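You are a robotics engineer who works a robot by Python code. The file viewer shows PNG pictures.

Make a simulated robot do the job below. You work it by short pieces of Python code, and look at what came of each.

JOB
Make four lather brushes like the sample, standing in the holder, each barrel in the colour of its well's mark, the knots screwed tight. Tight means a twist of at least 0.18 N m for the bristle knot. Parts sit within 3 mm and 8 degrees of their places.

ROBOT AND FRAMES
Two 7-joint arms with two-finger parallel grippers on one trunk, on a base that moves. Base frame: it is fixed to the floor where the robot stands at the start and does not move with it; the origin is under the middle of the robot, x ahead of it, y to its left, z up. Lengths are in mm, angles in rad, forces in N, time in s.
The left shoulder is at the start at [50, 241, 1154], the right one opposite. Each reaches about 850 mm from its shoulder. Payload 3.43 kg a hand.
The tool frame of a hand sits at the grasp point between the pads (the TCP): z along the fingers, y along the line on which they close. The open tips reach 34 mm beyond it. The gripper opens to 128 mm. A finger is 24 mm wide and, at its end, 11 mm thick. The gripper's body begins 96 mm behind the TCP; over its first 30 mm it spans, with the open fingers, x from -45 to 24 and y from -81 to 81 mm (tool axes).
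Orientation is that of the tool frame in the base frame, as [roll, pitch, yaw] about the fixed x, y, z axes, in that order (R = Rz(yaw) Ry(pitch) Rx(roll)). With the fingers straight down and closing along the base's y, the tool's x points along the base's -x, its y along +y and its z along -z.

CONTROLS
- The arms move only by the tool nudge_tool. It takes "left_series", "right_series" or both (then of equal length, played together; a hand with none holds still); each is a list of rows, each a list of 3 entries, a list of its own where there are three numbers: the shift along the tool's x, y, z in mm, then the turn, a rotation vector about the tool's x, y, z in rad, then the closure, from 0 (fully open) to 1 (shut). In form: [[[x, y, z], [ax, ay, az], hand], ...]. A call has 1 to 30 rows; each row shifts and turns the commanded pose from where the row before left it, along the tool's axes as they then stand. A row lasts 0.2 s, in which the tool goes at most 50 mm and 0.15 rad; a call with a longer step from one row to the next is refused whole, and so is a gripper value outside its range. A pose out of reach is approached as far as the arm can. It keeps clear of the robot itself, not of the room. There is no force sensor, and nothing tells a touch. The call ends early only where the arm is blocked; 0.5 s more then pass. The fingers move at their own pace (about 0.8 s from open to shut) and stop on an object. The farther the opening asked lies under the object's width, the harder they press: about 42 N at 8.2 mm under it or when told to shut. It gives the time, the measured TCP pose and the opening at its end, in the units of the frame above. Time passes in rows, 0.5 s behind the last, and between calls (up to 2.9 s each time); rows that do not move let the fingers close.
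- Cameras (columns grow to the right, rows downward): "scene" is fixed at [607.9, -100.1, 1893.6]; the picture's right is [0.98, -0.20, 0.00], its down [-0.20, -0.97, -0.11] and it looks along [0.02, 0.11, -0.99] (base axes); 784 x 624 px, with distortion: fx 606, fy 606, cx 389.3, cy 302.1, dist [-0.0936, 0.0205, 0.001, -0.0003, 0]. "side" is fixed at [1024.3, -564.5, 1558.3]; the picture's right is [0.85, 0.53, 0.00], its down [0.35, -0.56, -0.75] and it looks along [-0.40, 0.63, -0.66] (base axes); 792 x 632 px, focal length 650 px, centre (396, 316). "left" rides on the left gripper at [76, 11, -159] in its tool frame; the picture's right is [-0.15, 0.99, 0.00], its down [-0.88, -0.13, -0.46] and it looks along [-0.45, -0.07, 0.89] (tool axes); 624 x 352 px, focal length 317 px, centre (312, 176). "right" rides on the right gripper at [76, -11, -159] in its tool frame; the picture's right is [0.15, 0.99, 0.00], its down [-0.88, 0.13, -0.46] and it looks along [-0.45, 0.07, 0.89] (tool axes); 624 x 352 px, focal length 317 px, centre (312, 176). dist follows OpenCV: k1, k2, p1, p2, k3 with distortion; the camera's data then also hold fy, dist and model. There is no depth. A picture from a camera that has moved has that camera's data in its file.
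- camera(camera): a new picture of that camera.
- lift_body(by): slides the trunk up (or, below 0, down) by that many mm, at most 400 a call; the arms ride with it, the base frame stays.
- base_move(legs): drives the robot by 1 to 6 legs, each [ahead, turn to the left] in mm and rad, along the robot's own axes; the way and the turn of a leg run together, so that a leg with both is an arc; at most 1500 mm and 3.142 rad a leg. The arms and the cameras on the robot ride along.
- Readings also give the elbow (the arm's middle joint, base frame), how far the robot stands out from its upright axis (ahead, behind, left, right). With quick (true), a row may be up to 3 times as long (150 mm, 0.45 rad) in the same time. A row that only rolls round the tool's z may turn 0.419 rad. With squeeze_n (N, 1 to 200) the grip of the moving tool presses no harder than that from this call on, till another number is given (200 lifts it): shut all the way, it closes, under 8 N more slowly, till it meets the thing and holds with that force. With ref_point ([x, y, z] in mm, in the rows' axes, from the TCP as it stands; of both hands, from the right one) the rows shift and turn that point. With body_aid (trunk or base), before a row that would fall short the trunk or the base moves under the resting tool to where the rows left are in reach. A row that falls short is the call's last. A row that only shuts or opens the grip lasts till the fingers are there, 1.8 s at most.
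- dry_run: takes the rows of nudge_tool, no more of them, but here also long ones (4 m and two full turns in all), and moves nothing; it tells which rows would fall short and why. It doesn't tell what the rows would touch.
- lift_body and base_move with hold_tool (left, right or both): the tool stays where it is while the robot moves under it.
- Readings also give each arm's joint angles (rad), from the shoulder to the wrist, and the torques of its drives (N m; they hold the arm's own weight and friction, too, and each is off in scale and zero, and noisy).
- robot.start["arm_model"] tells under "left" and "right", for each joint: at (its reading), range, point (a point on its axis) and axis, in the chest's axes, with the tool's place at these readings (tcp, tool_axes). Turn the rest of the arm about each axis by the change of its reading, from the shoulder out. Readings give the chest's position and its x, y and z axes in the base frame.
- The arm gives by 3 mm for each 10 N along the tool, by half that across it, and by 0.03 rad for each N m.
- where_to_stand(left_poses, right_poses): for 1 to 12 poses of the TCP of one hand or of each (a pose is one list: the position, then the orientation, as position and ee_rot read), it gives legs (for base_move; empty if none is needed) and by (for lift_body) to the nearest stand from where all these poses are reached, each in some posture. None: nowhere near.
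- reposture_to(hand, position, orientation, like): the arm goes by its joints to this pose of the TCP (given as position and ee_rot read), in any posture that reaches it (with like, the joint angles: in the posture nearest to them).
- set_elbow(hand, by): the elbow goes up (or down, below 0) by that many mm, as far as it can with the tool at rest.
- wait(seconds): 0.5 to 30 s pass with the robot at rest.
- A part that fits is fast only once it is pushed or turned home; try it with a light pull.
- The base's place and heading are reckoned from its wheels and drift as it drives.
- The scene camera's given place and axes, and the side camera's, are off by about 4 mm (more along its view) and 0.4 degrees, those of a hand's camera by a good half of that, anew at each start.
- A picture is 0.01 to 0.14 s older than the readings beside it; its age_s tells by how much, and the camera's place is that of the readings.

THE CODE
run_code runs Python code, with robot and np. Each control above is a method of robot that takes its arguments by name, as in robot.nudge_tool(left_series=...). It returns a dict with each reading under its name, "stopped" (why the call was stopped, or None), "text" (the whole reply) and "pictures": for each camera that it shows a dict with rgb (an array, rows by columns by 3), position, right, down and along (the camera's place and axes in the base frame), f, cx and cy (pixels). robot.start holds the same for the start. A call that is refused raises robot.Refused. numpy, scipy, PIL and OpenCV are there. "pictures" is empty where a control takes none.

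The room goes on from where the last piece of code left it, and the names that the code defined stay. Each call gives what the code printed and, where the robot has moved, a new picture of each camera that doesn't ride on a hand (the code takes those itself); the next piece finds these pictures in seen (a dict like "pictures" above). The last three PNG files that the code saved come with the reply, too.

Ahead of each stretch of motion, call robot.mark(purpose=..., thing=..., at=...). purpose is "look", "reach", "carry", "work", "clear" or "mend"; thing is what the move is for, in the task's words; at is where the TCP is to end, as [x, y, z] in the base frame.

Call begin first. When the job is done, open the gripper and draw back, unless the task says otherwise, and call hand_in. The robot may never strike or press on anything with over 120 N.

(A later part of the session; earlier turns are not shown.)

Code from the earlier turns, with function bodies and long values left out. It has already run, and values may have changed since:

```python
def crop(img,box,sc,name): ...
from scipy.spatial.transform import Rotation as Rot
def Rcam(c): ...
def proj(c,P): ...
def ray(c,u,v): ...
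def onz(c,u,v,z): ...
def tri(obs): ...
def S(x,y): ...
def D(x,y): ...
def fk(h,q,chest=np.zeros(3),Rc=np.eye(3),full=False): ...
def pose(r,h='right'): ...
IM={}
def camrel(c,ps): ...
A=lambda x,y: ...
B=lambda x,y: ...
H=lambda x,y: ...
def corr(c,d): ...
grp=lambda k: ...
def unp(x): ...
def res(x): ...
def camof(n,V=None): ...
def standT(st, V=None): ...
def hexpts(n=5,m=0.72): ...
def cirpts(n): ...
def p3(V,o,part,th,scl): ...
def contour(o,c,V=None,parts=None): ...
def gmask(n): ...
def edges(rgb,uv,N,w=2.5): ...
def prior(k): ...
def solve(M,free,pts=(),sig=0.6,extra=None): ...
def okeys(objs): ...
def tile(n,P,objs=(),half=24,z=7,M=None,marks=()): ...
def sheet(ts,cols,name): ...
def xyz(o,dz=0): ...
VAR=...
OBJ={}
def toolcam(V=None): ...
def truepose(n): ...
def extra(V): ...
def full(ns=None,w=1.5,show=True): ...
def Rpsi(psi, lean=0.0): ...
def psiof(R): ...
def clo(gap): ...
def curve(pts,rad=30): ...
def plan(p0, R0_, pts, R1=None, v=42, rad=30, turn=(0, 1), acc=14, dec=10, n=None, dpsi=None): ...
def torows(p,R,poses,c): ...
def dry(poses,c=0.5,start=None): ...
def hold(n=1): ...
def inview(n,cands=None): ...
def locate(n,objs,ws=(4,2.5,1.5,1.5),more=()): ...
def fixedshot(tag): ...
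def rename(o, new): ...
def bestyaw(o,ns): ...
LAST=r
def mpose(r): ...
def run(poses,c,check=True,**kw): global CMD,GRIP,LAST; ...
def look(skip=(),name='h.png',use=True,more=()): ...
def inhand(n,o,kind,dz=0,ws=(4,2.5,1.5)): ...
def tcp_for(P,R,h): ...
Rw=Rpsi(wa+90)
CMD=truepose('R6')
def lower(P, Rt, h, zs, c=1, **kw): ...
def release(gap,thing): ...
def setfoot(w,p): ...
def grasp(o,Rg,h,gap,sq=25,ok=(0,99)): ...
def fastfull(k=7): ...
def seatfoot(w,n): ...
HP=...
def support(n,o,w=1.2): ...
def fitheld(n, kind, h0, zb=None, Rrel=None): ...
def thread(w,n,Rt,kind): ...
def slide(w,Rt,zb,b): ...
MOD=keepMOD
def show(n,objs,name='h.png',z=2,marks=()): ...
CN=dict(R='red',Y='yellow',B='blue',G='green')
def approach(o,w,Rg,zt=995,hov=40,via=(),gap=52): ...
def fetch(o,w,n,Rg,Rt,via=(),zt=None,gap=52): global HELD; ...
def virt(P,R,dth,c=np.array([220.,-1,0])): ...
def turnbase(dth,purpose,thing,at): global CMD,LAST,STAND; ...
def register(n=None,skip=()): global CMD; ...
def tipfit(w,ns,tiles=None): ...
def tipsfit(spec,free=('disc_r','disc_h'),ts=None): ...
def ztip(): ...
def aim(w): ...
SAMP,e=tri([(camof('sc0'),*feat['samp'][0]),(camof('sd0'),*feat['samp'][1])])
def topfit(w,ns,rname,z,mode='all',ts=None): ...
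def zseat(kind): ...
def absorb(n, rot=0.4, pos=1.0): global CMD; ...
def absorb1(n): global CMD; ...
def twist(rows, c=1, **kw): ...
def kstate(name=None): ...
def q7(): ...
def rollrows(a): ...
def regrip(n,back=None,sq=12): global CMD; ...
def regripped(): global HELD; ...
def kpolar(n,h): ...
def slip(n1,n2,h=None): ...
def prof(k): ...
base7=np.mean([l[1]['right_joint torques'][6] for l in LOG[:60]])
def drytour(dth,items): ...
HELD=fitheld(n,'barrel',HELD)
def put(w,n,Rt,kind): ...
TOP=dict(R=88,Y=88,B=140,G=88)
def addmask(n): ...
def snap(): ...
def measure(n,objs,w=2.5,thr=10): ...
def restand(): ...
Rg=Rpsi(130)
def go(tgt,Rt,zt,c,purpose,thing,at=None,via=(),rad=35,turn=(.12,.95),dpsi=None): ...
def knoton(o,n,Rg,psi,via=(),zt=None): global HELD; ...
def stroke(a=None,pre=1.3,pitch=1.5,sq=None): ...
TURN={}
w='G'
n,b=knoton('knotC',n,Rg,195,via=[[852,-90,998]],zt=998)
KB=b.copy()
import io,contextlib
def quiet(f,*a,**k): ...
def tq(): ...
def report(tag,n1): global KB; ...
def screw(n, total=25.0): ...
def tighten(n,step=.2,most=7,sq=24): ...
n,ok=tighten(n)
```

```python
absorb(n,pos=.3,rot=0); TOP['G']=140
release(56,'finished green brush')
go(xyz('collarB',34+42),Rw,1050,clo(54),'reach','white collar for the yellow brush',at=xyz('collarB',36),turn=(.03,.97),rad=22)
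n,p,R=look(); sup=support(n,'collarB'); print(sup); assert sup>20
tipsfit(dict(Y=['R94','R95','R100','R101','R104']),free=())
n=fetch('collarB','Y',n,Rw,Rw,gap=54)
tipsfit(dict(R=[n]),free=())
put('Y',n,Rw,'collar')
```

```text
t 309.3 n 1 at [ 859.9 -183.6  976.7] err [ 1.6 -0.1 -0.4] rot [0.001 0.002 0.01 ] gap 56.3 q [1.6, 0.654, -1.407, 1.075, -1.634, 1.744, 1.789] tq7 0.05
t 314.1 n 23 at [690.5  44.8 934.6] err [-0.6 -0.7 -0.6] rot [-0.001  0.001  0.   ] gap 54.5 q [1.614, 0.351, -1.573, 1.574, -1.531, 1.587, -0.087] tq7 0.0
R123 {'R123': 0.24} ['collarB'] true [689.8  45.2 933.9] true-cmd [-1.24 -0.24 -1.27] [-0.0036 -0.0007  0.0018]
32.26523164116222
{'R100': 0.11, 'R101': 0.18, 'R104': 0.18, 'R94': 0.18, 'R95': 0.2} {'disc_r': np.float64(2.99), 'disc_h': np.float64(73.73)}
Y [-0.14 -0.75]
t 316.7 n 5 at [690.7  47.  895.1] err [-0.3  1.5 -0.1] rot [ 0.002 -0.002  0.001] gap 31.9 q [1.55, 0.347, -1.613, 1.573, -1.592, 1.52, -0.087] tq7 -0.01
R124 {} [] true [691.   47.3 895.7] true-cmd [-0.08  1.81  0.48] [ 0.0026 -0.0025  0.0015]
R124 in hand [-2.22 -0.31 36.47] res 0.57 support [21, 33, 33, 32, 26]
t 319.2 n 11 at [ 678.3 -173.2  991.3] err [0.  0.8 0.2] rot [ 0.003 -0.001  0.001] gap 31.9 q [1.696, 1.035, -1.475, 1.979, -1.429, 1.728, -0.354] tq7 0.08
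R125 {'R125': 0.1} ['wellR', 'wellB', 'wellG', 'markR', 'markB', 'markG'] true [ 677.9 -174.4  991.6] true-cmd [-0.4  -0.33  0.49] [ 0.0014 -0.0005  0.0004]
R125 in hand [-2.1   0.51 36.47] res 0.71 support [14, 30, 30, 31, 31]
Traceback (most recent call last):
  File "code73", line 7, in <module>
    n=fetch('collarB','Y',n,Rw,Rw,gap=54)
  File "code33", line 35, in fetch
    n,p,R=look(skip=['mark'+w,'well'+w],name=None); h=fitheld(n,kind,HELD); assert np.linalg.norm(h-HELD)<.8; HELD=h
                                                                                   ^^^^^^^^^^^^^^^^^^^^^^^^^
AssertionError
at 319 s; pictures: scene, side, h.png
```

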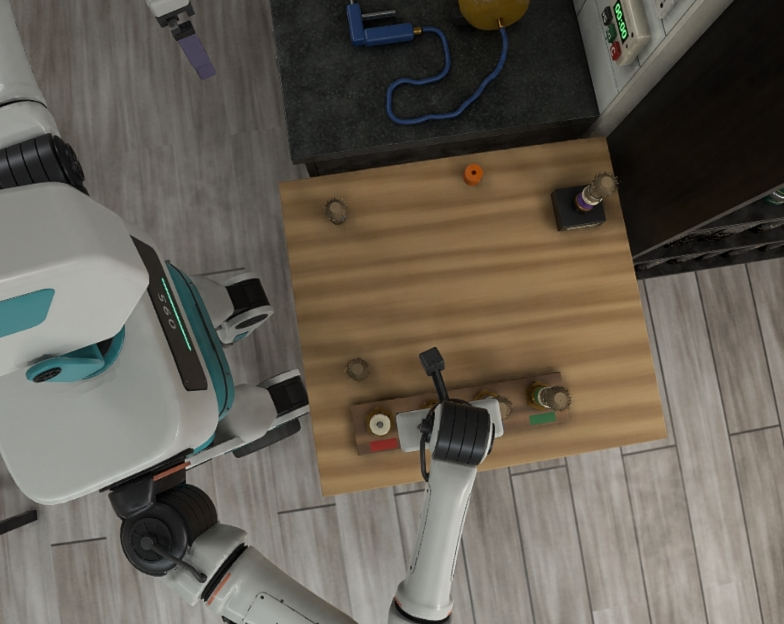

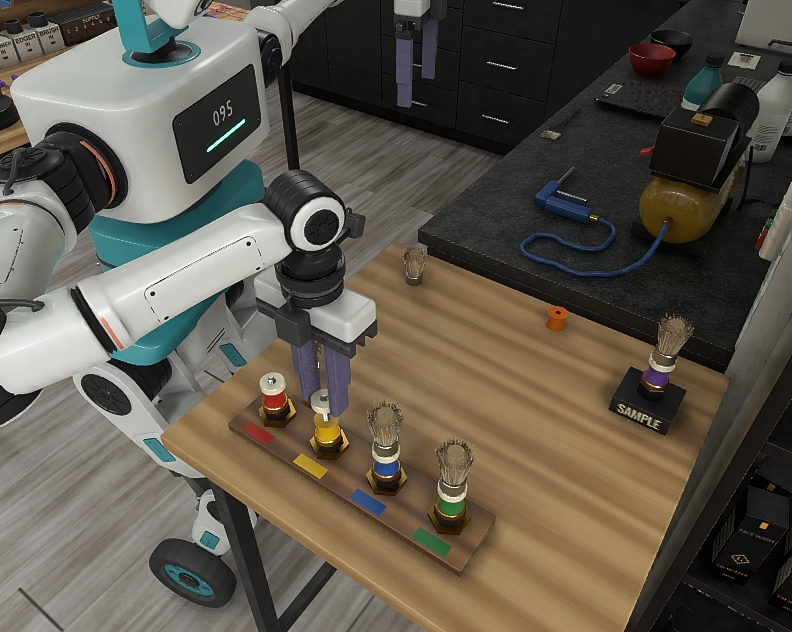

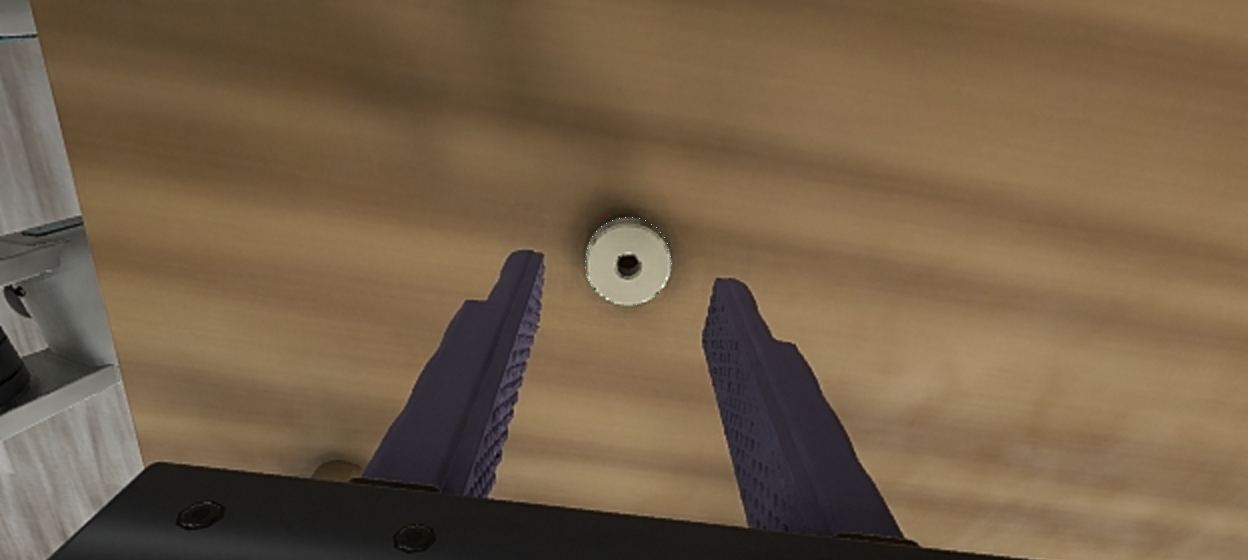

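```python
VAR['chole_r']=4.5; HP['collar']=MOD['collar']+[('h','chole_r',('col_h',),'all')]
n='R125'; fitheld('R124','collar',HELD); HELD=fitheld(n,'collar',HELD); assert abs(HELD[1]-.12)<.45
tipsfit(dict(R=[n]),free=())
put('Y',n,Rw,'collar')
Rg=Rpsi(150)
n,sup=approach('knotB','Y',Rg,zt=996,hov=72,gap=60); print(LAST['right_elbow'])
```

```text
R124 in hand [-1.99 -0.09 36.47] res 0.43 support [18, 36, 36, 36, 36]
R125 in hand [-1.79  0.27 36.47] res 0.3 support [10, 32, 32, 33, 33]
{'R125': 0.26} {'disc_r': np.float64(2.99), 'disc_h': np.float64(73.73)}
R [-0.1   0.12]
t 319.9 n 2 at [ 678.8 -174.6  986. ] err [ 1.1 -0.1  0.4] rot [ 0.002 -0.002  0.001] gap 31.9 q [1.684, 1.037, -1.48, 1.983, -1.442, 1.717, -0.354] tq7 -0.03
R126 {'R126': 0.11} ['wellR', 'wellB', 'wellG', 'markR', 'markB', 'markG'] true [ 678.2 -174.2  985.9] true-cmd [0.54 0.19 0.29] [ 0.001  -0.0015  0.0003]
bottom-tip [0.6  0.23 2.78]
t 320.9 n 4 at [ 677.2 -175.7  976.5] err [-0.5 -1.3 -0.6] rot [ 0.002 -0.002  0.001] gap 31.9 q [1.667, 1.044, -1.487, 1.993, -1.457, 1.7, -0.353] tq7 0.06
R127 {'R127': 0.1} ['wellR', 'wellB', 'wellG', 'markR', 'markB', 'markG'] true [ 677.2 -175.   976.4] true-cmd [-0.45 -0.6  -0.71] [ 0.0033 -0.0014  0.0011]
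R127 in hand [-1.91  0.14 36.47] res 0.53 support [27, 34, 33, 33, 20]
bottom-tip [-0.4  -0.48 -6.72] shift in hand [-0.12 -0.13  0.  ]
t 321.8 n 3 at [ 678.7 -174.2  965.3] err [ 1.   0.2 -0.1] rot [ 0.002 -0.001  0.001] gap 31.9 q [1.644, 1.044, -1.497, 1.995, -1.482, 1.677, -0.354] tq7 0.02
R128 {'R128': 0.26} ['wellR', 'wellB', 'wellG', 'markR', 'markB', 'markG'] true [ 678.6 -171.8  964.7] true-cmd [ 0.91  2.68 -0.64] [0.0039 0.0008 0.0007]
bottom-seat [ 0.88  2.83 -0.35]
t 322.6 n 1 at [ 678.7 -174.3  965.3] err [ 0.7 -0.7  0.1] rot [ 0.001 -0.001  0.001] gap 49.7 q [1.644, 1.044, -1.497, 1.995, -1.482, 1.677, -0.354] tq7 -0.02
t 325.8 n 14 at [586.2 188.5 965.3] err [-0.  -1.3  0.1] rot [ 0.002  0.002 -0.002] gap 60.1 q [1.66, -0.103, -1.518, 1.391, -1.492, 1.627, -0.906] tq7 -0.04
R129 {'R129': 0.2} ['knotA', 'knotB'] true [585.4 189.2 963.9] true-cmd [-0.78 -0.54 -1.31] [ 0.0028 -0.0003 -0.003 ]
support of knotB 21
[607.4, -110.3, 1181.8]
at 326 s; pictures: scene, side, a.png, h.png
```

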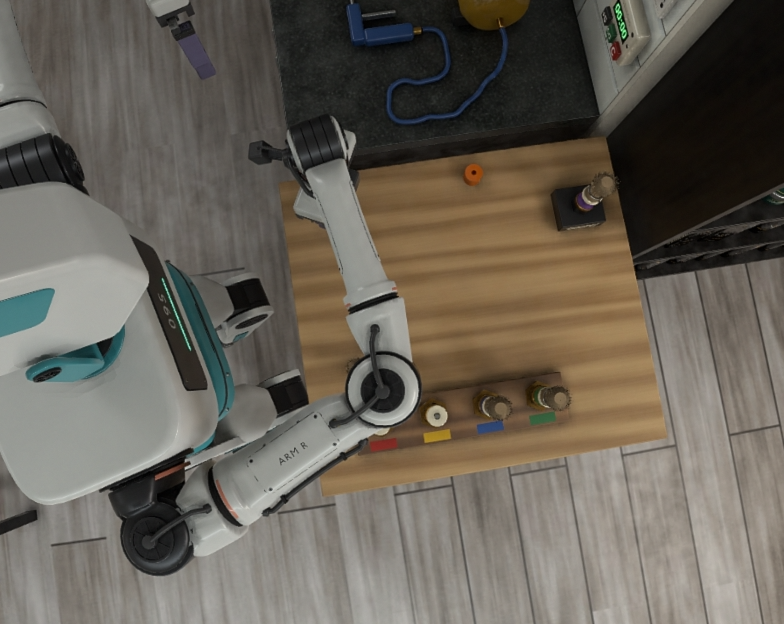

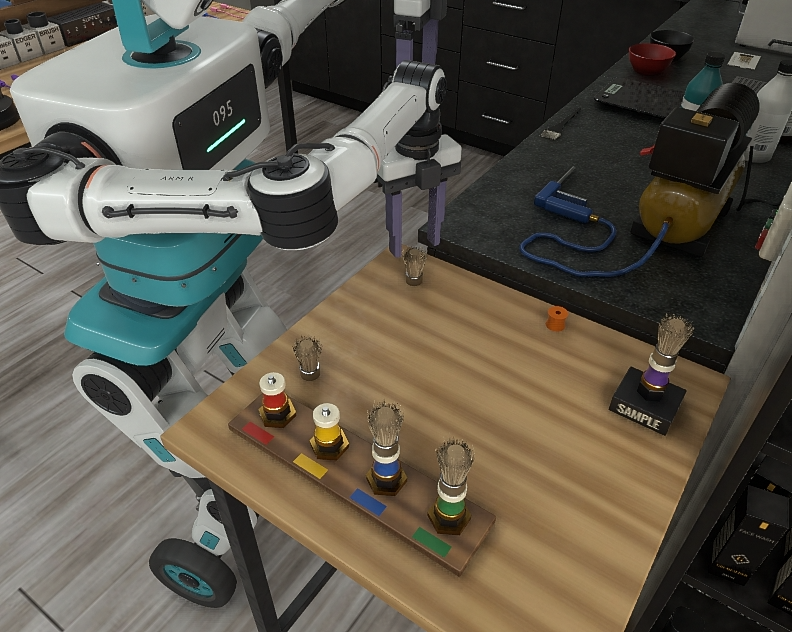

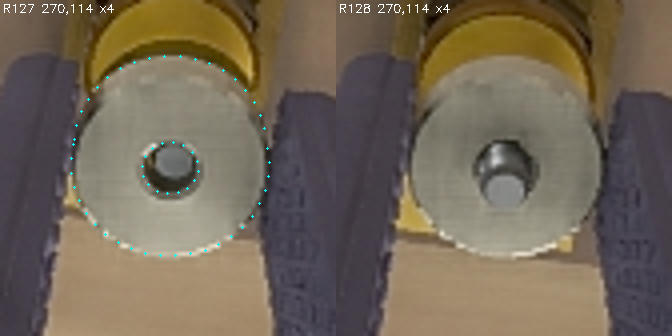

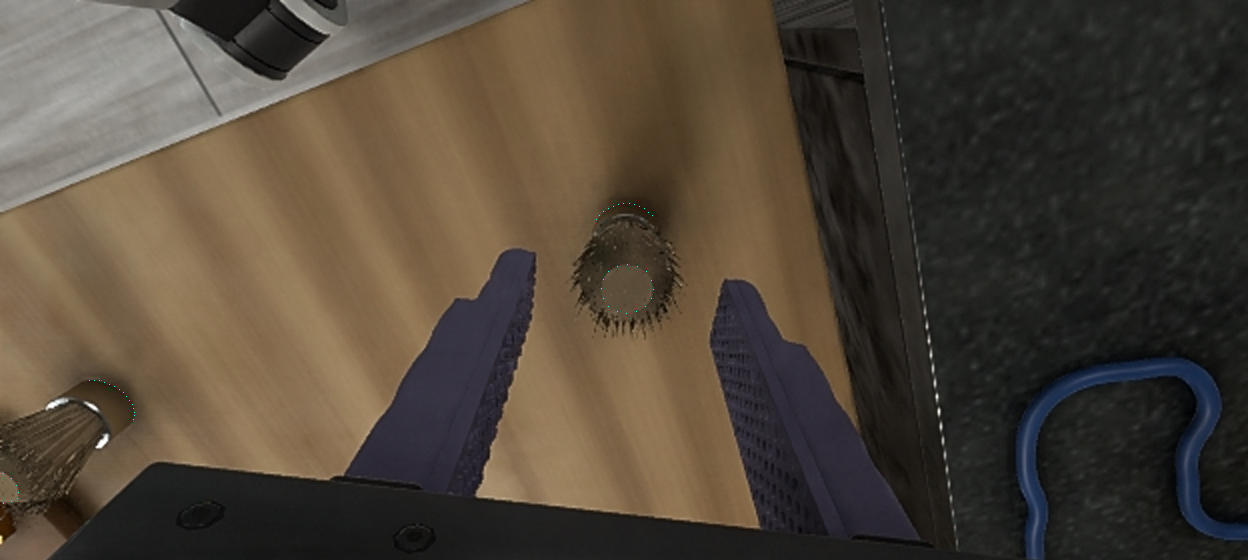

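```python
w='Y'; VAR[('footY','x')],VAR[('footY','y')]=xyz('wellY')[:2]+[0,-.3]
n,b=knoton('knotB',n,Rg,226,zt=998); KB=b.copy()
```

```text
t 328.9 n 6 at [585.7 186.5 897.3] err [-0.5 -3.3  0.1] rot [-0.     0.     0.007] gap 37.2 q [1.553, -0.094, -1.616, 1.408, -1.581, 1.524, -0.909] tq7 0.0
R130 in hand [ 1.42  0.16 36.84] res 0.23 support [10, 12, 12, 2, 2]
t 332.2 n 15 at [ 680.2 -175.6  990.3] err [ 1.1 -0.6 -0.1] rot [-0.004 -0.003  0.007] gap 37.2 q [1.583, 1.026, -1.351, 1.976, -1.475, 1.78, -2.779] tq7 0.0
R131 {'R131': 0.17} ['wellR', 'wellY', 'wellB', 'wellG', 'knotA', 'markR', 'markY', 'markB', 'markG'] true [ 679.6 -176.   990. ] true-cmd [ 0.56 -1.   -0.42] [-0.003  -0.0022  0.0058]
R131 in hand [ 1.12  0.31 36.84] res 0.23 support [22, 22, 22, 22, 14]
bottom-tip [ 0.74 -0.8   6.58]
t 332.9 n 2 at [ 680.  -175.6  986.8] err [ 1.  -0.3  1.2] rot [-0.004 -0.003  0.005] gap 37.2 q [1.576, 1.028, -1.353, 1.979, -1.482, 1.775, -2.779] tq7 -0.04
R132 {'R132': 0.15} ['wellR', 'wellY', 'wellB', 'wellG', 'knotA', 'markR', 'markY', 'markB', 'markG'] true [ 679.7 -176.3  986.7] true-cmd [ 0.78 -1.02  1.08] [-0.002  -0.002   0.0053]
bottom-tip [ 0.86 -1.1   3.28]
t 333.7 n 3 at [ 679.2 -174.4  981. ] err [0.2 0.9 0.6] rot [-0.002 -0.001  0.005] gap 37.2 q [1.566, 1.026, -1.358, 1.984, -1.491, 1.763, -2.773] tq7 -0.02
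R133 {'R133': 0.2} ['wellR', 'wellY', 'wellB', 'wellG', 'knotA', 'markR', 'markY', 'markB', 'markG'] true [ 679.  -174.5  981.4] true-cmd [0.03 0.74 0.99] [-0.0019 -0.0006  0.0052]
R133 in hand [ 1.17  0.21 36.84] res 0.19 support [5, 19, 19, 14, 14]
knot above collar 6.2 side [0.06 0.66] press 0.99 psi 226.3
t 337.6 n 17 at [ 678.6 -176.   980.7] err [-0.4 -1.   2.3] rot [ 0.001 -0.002 -0.006] gap 37.1 q [1.684, 1.038, -1.491, 1.983, -1.447, 1.707, 2.801] tq7 0.07
R134 {'R134': 0.16} ['wellR', 'wellY', 'wellB', 'wellG', 'knotA', 'markR', 'markY', 'markB', 'markG'] true [ 679.2 -175.   979.6] true-cmd [0.2  0.05 1.17] [ 0.0003 -0.0027 -0.0066]
R134 in hand [ 0.83  0.25 36.84] res 0.33 support [18, 19, 19, 16, 16]
knot above collar 4.34 side [ 0.93 -0.23] press 1.17 psi 266.3
knot turned in the hand by 1 deg; match 0.32 at zero 0.32 noise 0.06
at 338 s; pictures: scene, side, a.png
```

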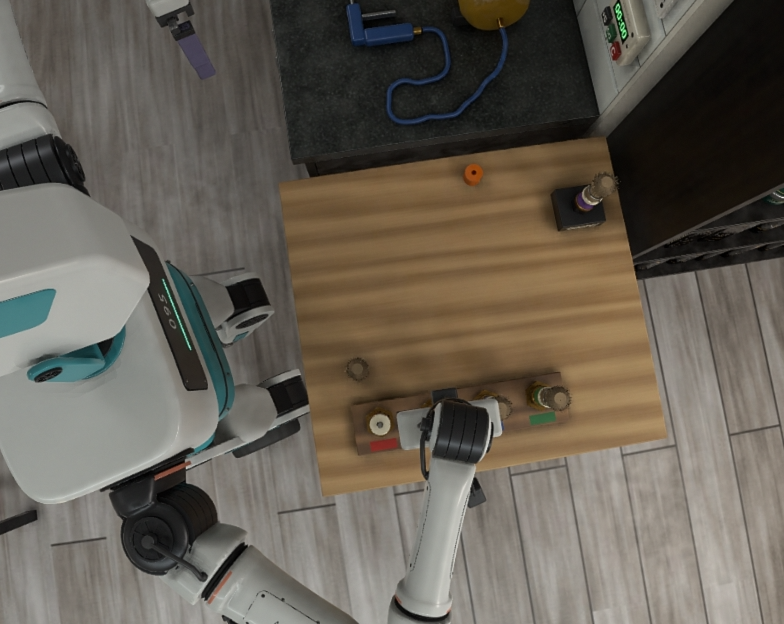

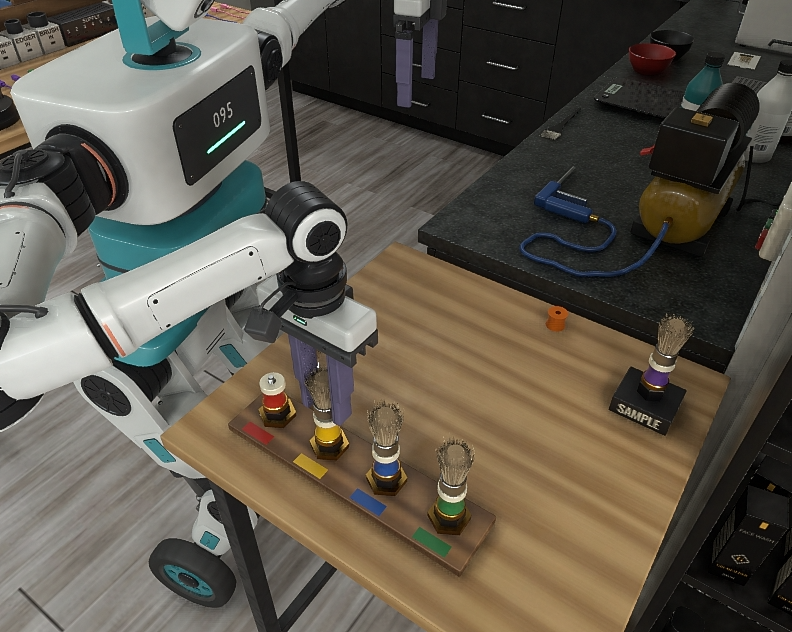

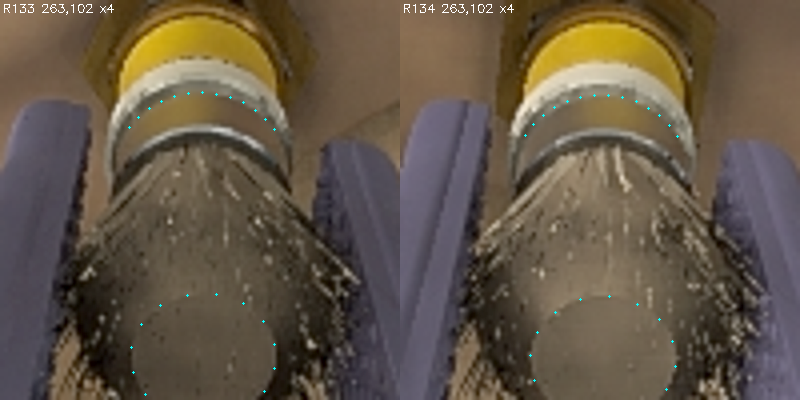

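```python
n,m=screw(n,total=25.35)
if TURN[w]>25: n,ok=tighten(n); print(ok)
```

```text
stroke: turn 11.16 q7 2.789 over collar 2.90 side [ 1.8 -2.3] press 1.1 torque 0.02 lag -0.0031 match0 0.32 best 0 0.32 gap 37.5 elbow 1173.5
stroke: turn 16.75 q7 2.801 over collar 0.78 side [4.4 1.4] press 0.3 torque 0.05 lag 0.0007 match0 0.22 best -2 0.28 gap 37.2 elbow 1169.0
stroke: turn 22.36 q7 2.806 over collar -1.22 side [2.4 6.9] press 0.8 torque 0.03 lag -0.0019 match0 0.40 best 1 0.42 gap 37.4 elbow 1167.9
last: turn 25.35 q7 1.199 over collar -0.69 side [-0.3 -6.1] press 1.1 torque 0.25 lag 0.0029 match0 0.39 best 0 0.39 gap 37.5 elbow 1165.6
tighten: turn 25.45 q7 1.3 over collar -0.34 side [-0.9 -6. ] press 1.5 torque 0.33 lag 0.0046 match0 0.55 best 0 0.55 gap 37.6 elbow 1164.9
True
at 374 s; pictures: scene, side
```

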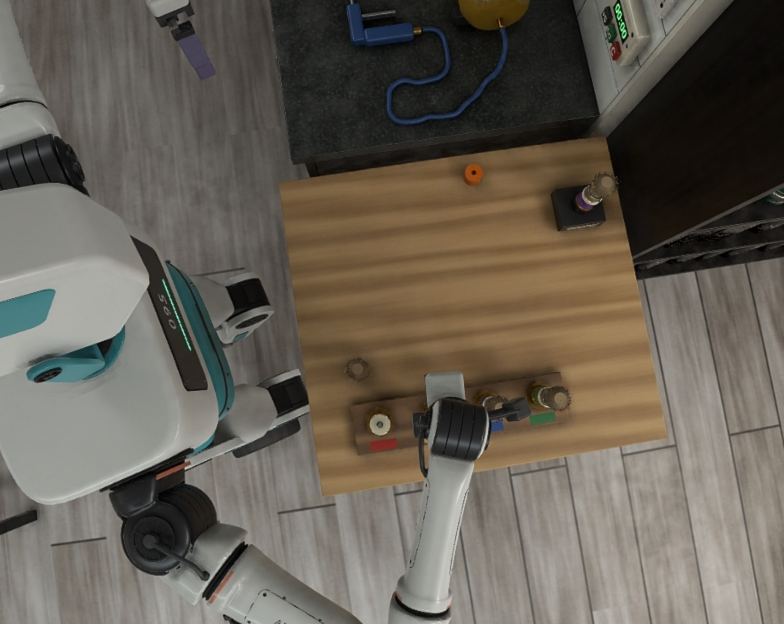

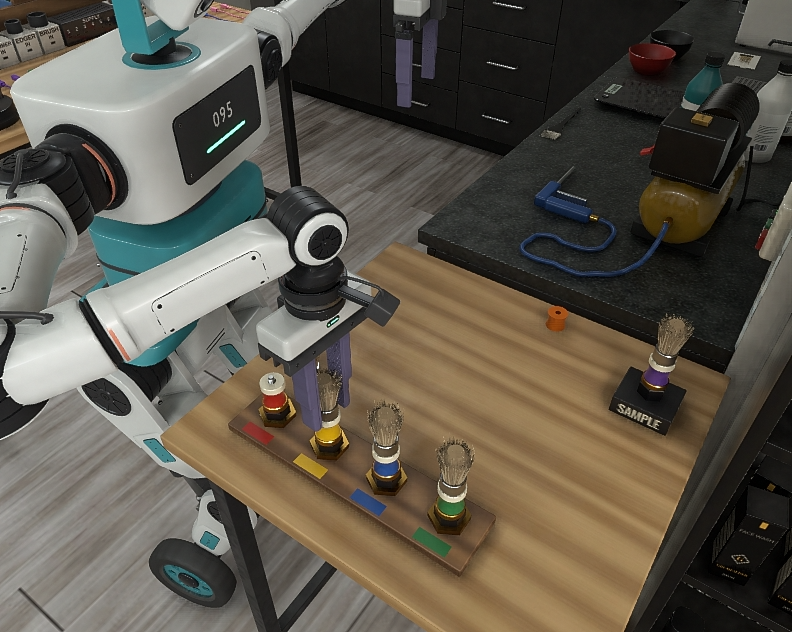

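```python
print(HELD.round(2),truepose(n)[0].round(1),CMD[0].round(1),aim('Y').round(1))
OBJ['ref']=dict(kind='knot',gone=True); VAR[('ref','x')],VAR[('ref','y')]=aim('Y'); VAR[('ref','z')]=zseat('knot')-VAR['z0']
fixedshot('11'); P=np.array([*aim('Y'),zseat('knot')])
ns=[k for k in IM if k[0]=='R'][-9:]
sheet([tile(k,P+[0,0,15],['ref'],half=60,z=3) for k in ns[1:]],4,'a.png')
sheet([tile('sd11',P+[0,0,-5],['ref'],half=60,z=6)],1,'b.png')
for k in ns: print(k,(truepose(k)[0]-[*aim('Y'),0]).round(1),round(psiof(truepose(k)[1])))
```

```text
[-1.78  6.5  35.88] [ 679.5 -175.3  973.9] [ 679.1 -174.5  972.3] [ 677.9 -175.9]
R135 [  1.2   2.  979.6] 228
R136 [  1.6   1.3 978.1] 267
R137 [  0.9   1.  978. ] 227
R138 [  1.2   1.9 975.8] 267
R139 [  1.9   1.  976.4] 228
R140 [  0.7   1.8 974.4] 266
R141 [  0.8   1.6 974.3] 170
R142 [  1.6   0.7 973.5] -2
R143 [  1.6   0.6 973.9] -7
at 374 s; pictures: a.png, b.png
```

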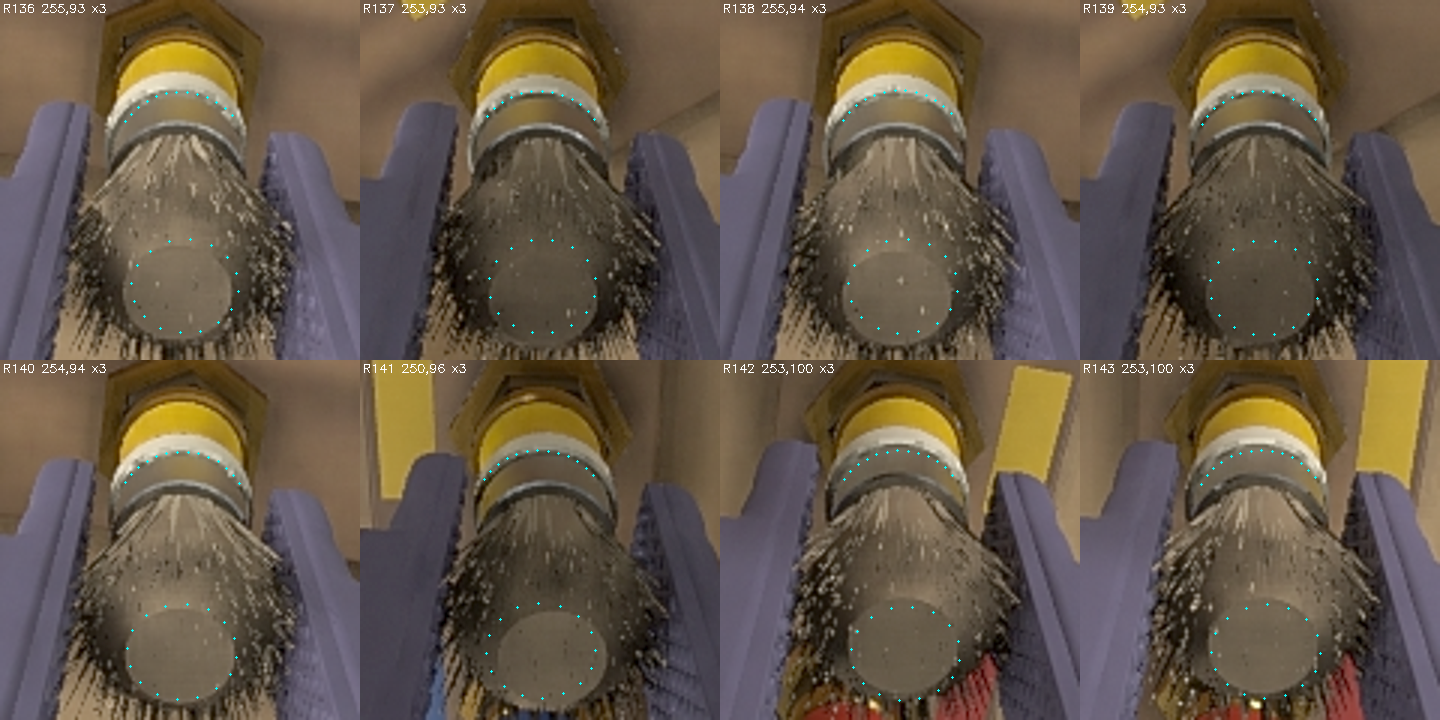

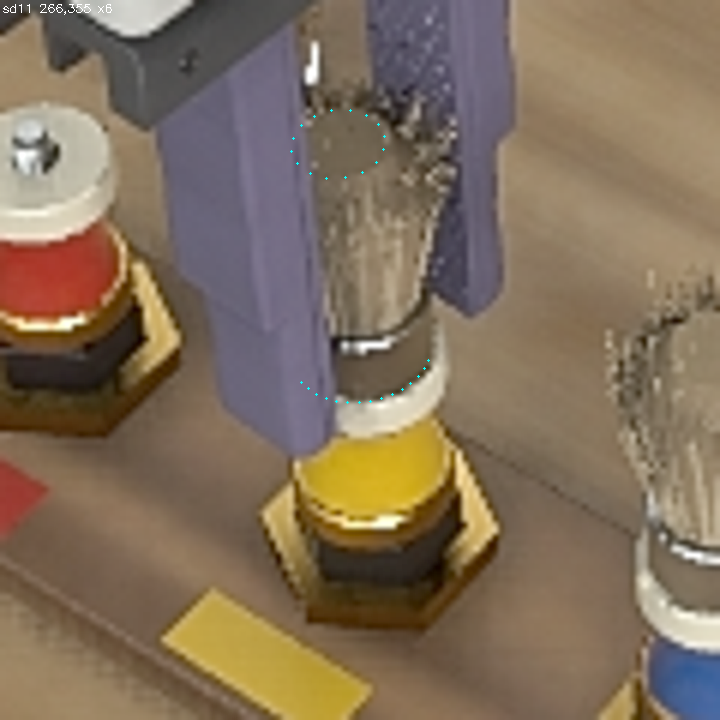

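```python
def regripped():
    global HELD
    n,p,R=look(name=None); HELD=R.T@(np.array([*aim(w),KB[2]])-p); HELD[1]=.2; return n
p,R=truepose(n); HELD=R.T@(np.array([*aim(w),zseat('knot')])-p); HELD[1]=.2
a0=q7(); quiet(twist,[(0,.05),(0,.05)],squeeze_n=24); TURN[w]+=q7()-a0; n,m=report('tighten',n)
assert tq()>.27
absorb(n,pos=.3,rot=0); TOP['Y']=140
release(56,'finished yellow brush')
Rg=Rpsi(125); print(psiof(CMD[1]),q7())
go(xyz('knotA',34+72),Rg,1048,clo(60),'reach','bristle knot for the red brush',at=xyz('knotA',38),turn=(.0,1),rad=20)
n,p,R=look(); print(support(n,'knotA'))
```

```text
tighten: turn 25.54 q7 1.391 over collar 0.41 side [-0.5  0.7] press 1.9 torque 0.39 lag 0.0128 match0 0.42 best 0 0.42 gap 37.6 elbow 1165.3
t 375.7 n 1 at [ 680.7 -173.2  973. ] err [1.6 1.5 0.1] rot [-0.003  0.001  0.002] gap 56.4 q [1.635, 1.031, -1.457, 1.984, -1.473, 1.712, 1.401] tq7 -0.02
-13.146966025882975 1.401
t 379.7 n 18 at [569.2 -77.7 963.7] err [-0.8  0.9 -1.5] rot [-0.002  0.     0.004] gap 60.0 q [1.59, 0.777, -1.4, 2.271, -1.44, 1.703, -0.469] tq7 0.06
R145 {'R145': 0.16} ['wellR', 'knotA'] true [568.7 -78.3 964.7] true-cmd [-1.26  0.35 -0.46] [-0.0023  0.0017  0.0042]
24.13328289693244
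at 380 s; pictures: scene, side, h.png
```

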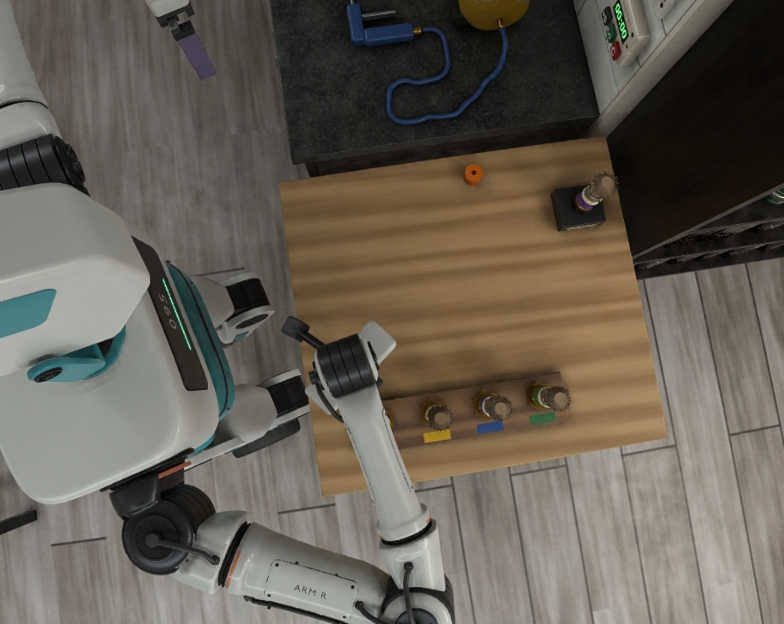

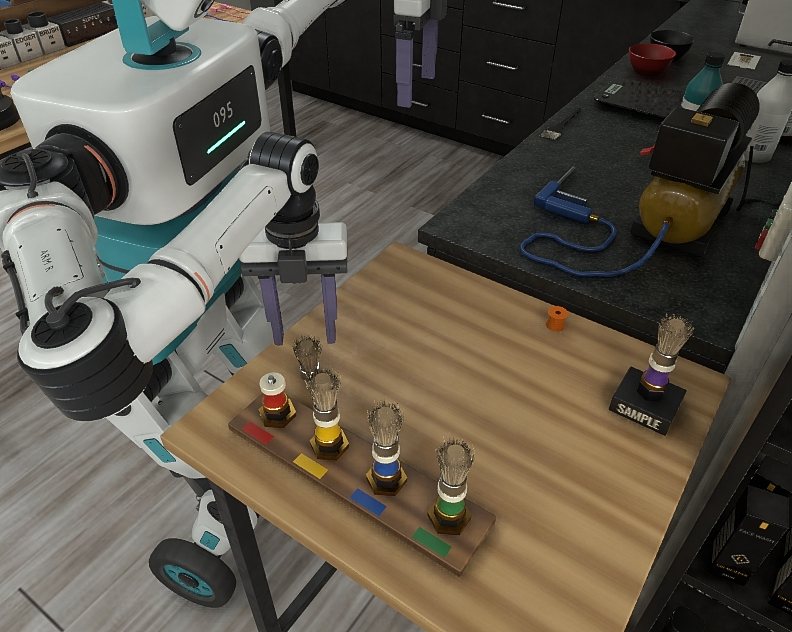

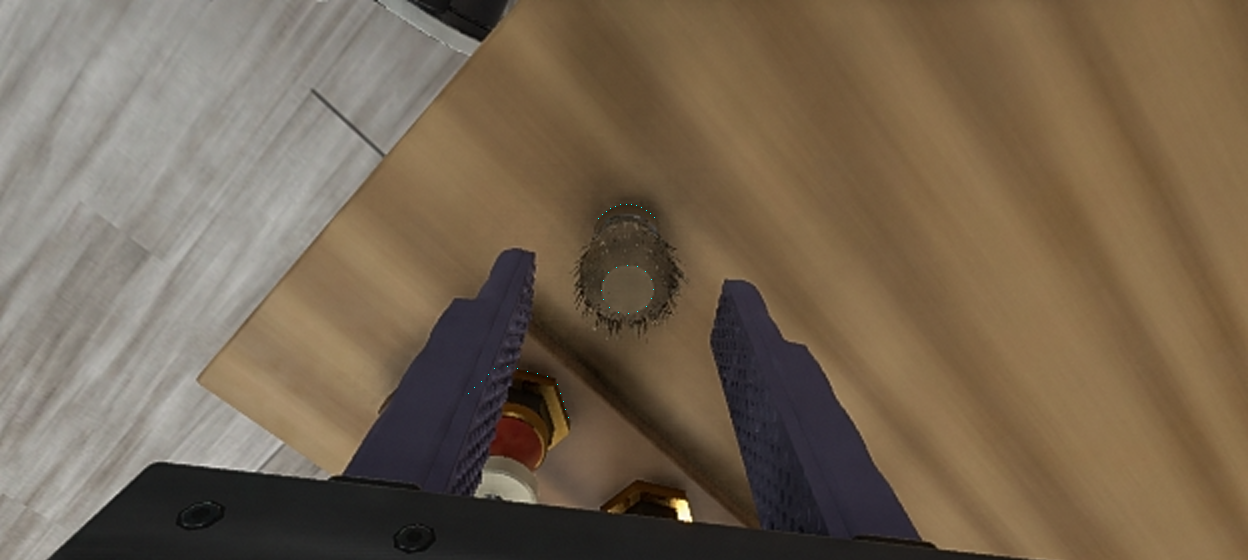

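```python
w='R'
n,b=knoton('knotA',n,Rg,240,zt=1000); KB=b.copy()
```

```text
t 383.0 n 6 at [573.1 -77.5 898.2] err [3.1 1.1 1. ] rot [-0.003 -0.    -0.   ] gap 36.7 q [1.45, 0.784, -1.506, 2.271, -1.648, 1.613, -0.489] tq7 0.0
R146 in hand [-0.04  0.63 39.39] res 0.11 support [6, 13, 13, 13, 2]
t 386.9 n 18 at [ 588.3 -173.   991.5] err [-0.  -1.3 -1.5] rot [-0.003  0.001 -0.002] gap 36.7 q [1.566, 1.114, -1.251, 2.309, -1.36, 1.805, -2.754] tq7 -0.04
R147 {'R147': 0.23} ['wellR', 'wellY', 'wellB', 'wellG', 'markR', 'markY', 'markB', 'markG'] true [ 587.7 -172.3  992.6] true-cmd [-0.56 -0.64 -0.43] [-0.0033 -0.0005 -0.0032]
R147 in hand [-0.54  0.5  39.39] res 0.23 support [7, 16, 16, 16, 8]
bottom-tip [-0.17 -0.4   6.56]
t 387.6 n 2 at [ 589.6 -171.9  989.1] err [1.7 0.1 0.9] rot [-0.002 -0.002 -0.004] gap 36.7 q [1.553, 1.114, -1.258, 2.307, -1.377, 1.796, -2.761] tq7 -0.13
R148 {'R148': 0.17} ['wellR', 'wellY', 'wellB', 'wellG', 'markR', 'markY', 'markB', 'markG'] true [ 589.6 -172.4  988.4] true-cmd [ 1.64 -0.41  0.25] [-0.0016 -0.0001 -0.0038]
bottom-tip [ 1.65 -0.47  2.45]
t 388.6 n 3 at [ 588.3 -171.4  983.9] err [0.4 0.6 0.9] rot [-0.002 -0.002 -0.004] gap 36.7 q [1.545, 1.121, -1.264, 2.316, -1.386, 1.787, -2.759] tq7 -0.02
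R149 {'R149': 0.18} ['wellR', 'wellY', 'wellB', 'wellG', 'markR', 'markY', 'markB', 'markG'] true [ 587.9 -172.8  984.2] true-cmd [-0.08 -0.82  1.21] [ 0.0005 -0.0023 -0.0044]
R149 in hand [-0.27  0.46 39.39] res 0.36 support [5, 17, 17, 17, 8]
knot above collar 6.41 side [ 0.01 -0.8 ] press 1.21 psi 239.7
t 392.4 n 17 at [ 588.3 -171.3  982.2] err [0.4 1.  1.2] rot [ 0.003 -0.006 -0.005] gap 36.8 q [1.689, 1.14, -1.44, 2.325, -1.375, 1.705, 2.787] tq7 0.11
R150 {'R150': 0.16} ['wellR', 'wellY', 'wellB', 'markR', 'markY'] true [ 587.8 -171.4  981.7] true-cmd [-0.12  0.83  0.62] [ 0.001  -0.0047 -0.0031]
R150 in hand [-0.32  0.5  39.39] res 0.2 support [4, 25, 25, 25, 13]
knot above collar 3.86 side [-0.38  0.34] press 0.62 psi -78.7
knot turned in the hand by 0 deg; match 0.3 at zero 0.3 noise 0.06
at 392 s; pictures: scene, side, a.png
```

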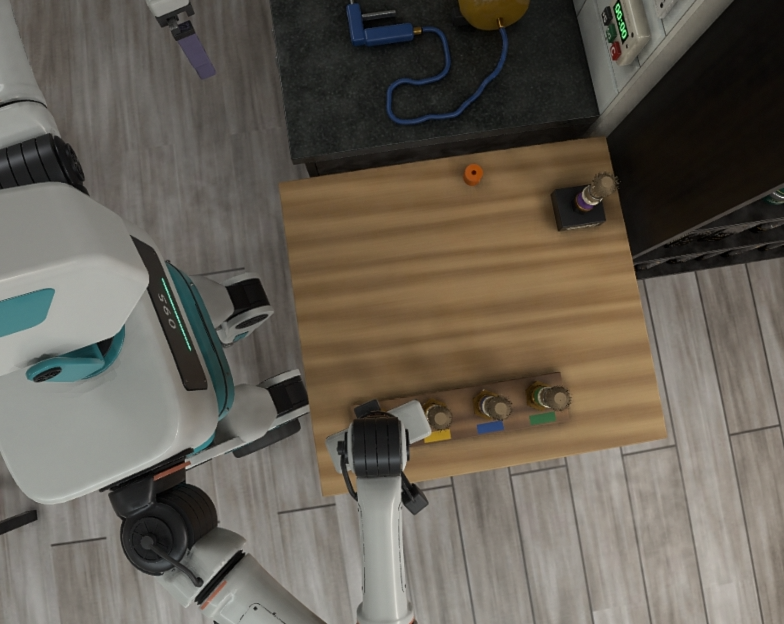

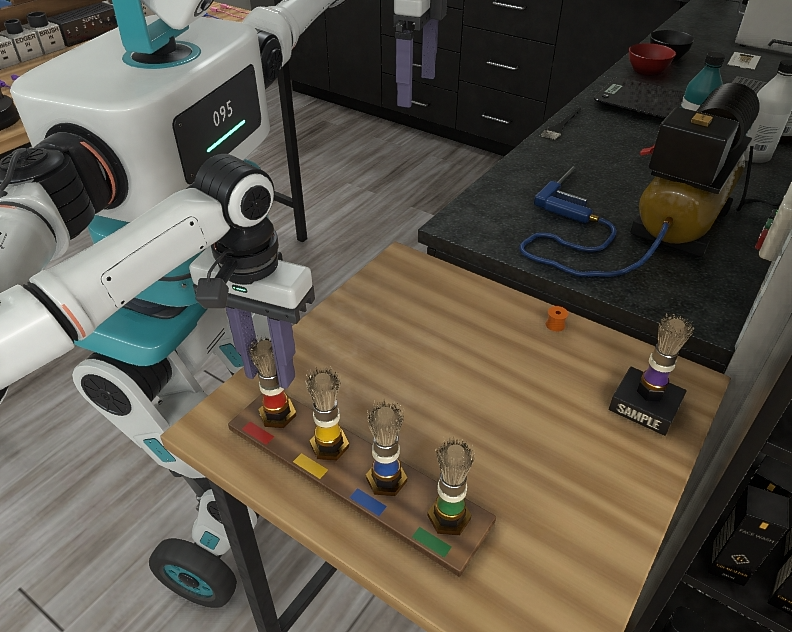

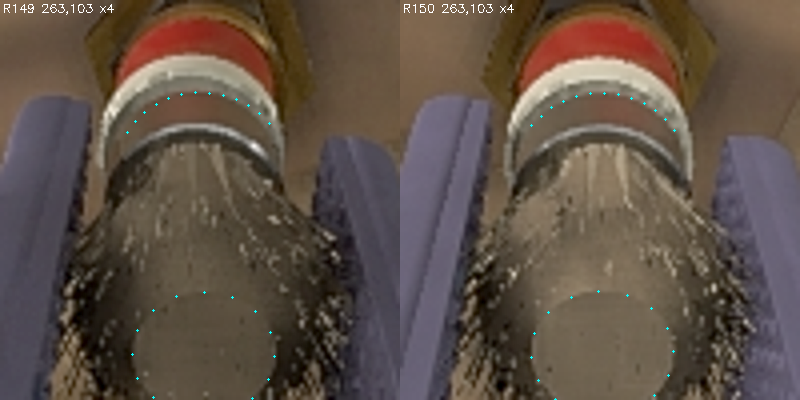

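```python
n,m=screw(n,total=25.4)
if TURN[w]>25: n,ok=tighten(n); print(ok)
```

```text
stroke: turn 11.14 q7 2.798 over collar 1.24 side [-0.2  0.6] press -0.3 torque 0.08 lag -0.0049 match0 0.37 best 0 0.37 gap 37.6 elbow 1172.4
stroke: turn 16.73 q7 2.793 over collar -0.53 side [0.5 0.5] press 0.7 torque 0.08 lag -0.0053 match0 0.29 best 0 0.29 gap 37.6 elbow 1171.7
stroke: turn 22.32 q7 2.791 over collar -1.15 side [ 0.2 -0.3] press 1.2 torque 0.12 lag -0.0033 match0 0.27 best -1 0.28 gap 37.5 elbow 1171.6
last: turn 25.39 q7 1.183 over collar -0.12 side [-1.2 -0.3] press 1.6 torque 0.31 lag 0.0076 match0 0.19 best 0 0.19 gap 36.5 elbow 1166.5
tighten: turn 25.50 q7 1.293 over collar -0.79 side [-1.  -0.4] press 1.0 torque 0.37 lag 0.0054 match0 0.38 best -1 0.38 gap 36.4 elbow 1160.4
True
at 429 s; pictures: scene, side
```

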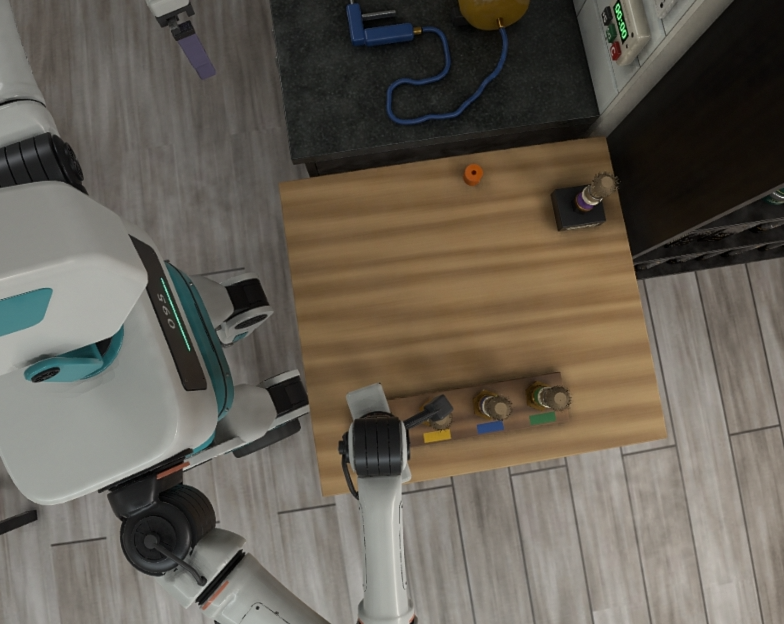

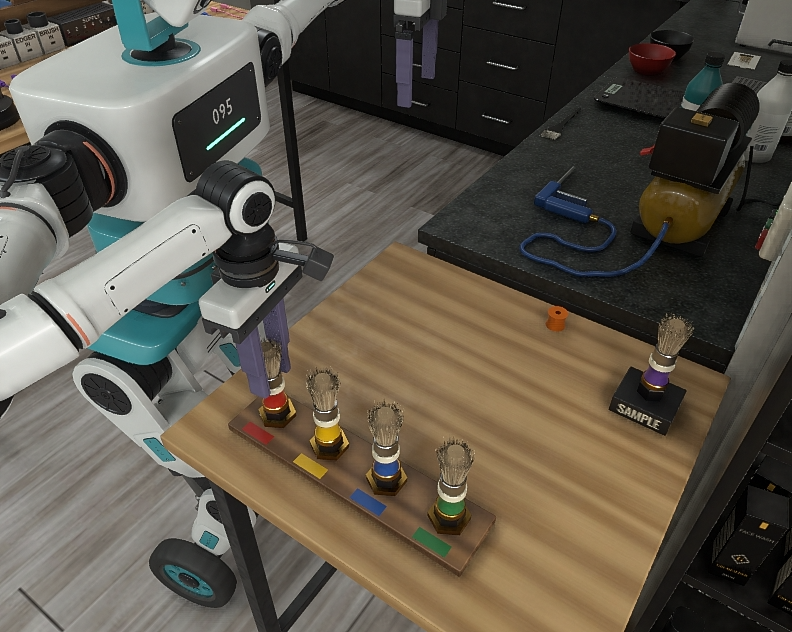

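```python
absorb(n,pos=.3,rot=0); TOP['R']=140
release(58,'finished red brush')
tgt=np.array([590,-320,1075.])
ps=plan(*CMD,[[*CMD[0][:2],1062],tgt],rad=22)
cl=[clo(58) if p_[2]<1045 else 0. for p_,_ in ps]
robot.mark(purpose='clear',thing='finished brushes',at=tgt.tolist())
run(ps,cl,squeeze_n=200)
fixedshot('12')
for w in'RYBG':
    o='fin'+w; OBJ[o]=dict(kind='knot',gone=True); VAR[(o,'x')],VAR[(o,'y')]=xyz('well'+w)[:2]; VAR[(o,'z')]=zseat('knot')-VAR['z0']
OBJ['finS']=dict(kind='knot',gone=True); VAR[('finS','x')],VAR[('finS','y')]=SAMP[:2]; VAR[('finS','z')]=SAMP[2]-VAR['knot_h']-VAR['z0']
os_=['fin'+w for w in'RYBGS']
sheet([tile('sd12',xyz(o,VAR[(o,'z')]-8),[o],half=56,z=4)[:,84:364] for o in os_],5,'a.png')
sheet([tile('sc12',xyz(o,VAR[(o,'z')]+10),[o],half=28,z=5) for o in os_],5,'b.png')
for o in os_:
    OBJ[o]['parts']=[('c','top_r',('knot_h',),'all')]; x0=xyz(o,VAR[(o,'z')])
    for ww in(2,1.5,1.2): e=solve(sum([measure(k,[o],ww,6) for k in('sd12','sc12')],[]),okeys([o])+[(o,'z')])
    print(o,'top off its place',(xyz(o,VAR[(o,'z')])-x0).round(1),e)
for k in('sc12','sd12'):
    d_=np.abs(IM[k]['cam']['rgb'].astype(float)-IM[k[:2]+'0']['cam']['rgb']).mean(2)
    print(k,[ (o,round(support(k,o))) for o in('orange','markR','markY','markB','markG')])
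```

```text
t 430.1 n 1 at [ 587.7 -171.7  974.3] err [0.2 0.7 0.7] rot [ 0.001 -0.003  0.001] gap 58.4 q [1.59, 1.14, -1.374, 2.332, -1.417, 1.716, 1.297] tq7 -0.01
t 432.4 n 9 at [ 591.7 -317.5 1076.8] err [1.7 2.5 1.8] rot [ 0.007 -0.002  0.004] gap 127.7 q [2.297, 1.52, -1.731, 2.149, -1.204, 2.009, 0.799] tq7 0.04
finR top off its place [ 0.1 -0.1  0.7] {'sc12': 0.06, 'sd12': 0.27}
finY top off its place [ 0.2 -0.2  0.8] {'sc12': 0.12, 'sd12': 0.24}
finB top off its place [ 0.  -0.1  0.6] {'sc12': 0.07, 'sd12': 0.29}
finG top off its place [ 0.1 -0.   0.6] {'sc12': 0.11, 'sd12': 0.17}
finS top off its place [-1.3 -0.8  1.3] {'sc12': 0.12, 'sd12': 0.23}
sc12 [('orange', 54), ('markR', 25), ('markY', 27), ('markB', 27), ('markG', 27)]
sd12 [('orange', 53), ('markR', 27), ('markY', 27), ('markB', 28), ('markG', 26)]
at 432 s; pictures: scene, side, a.png, b.png
```

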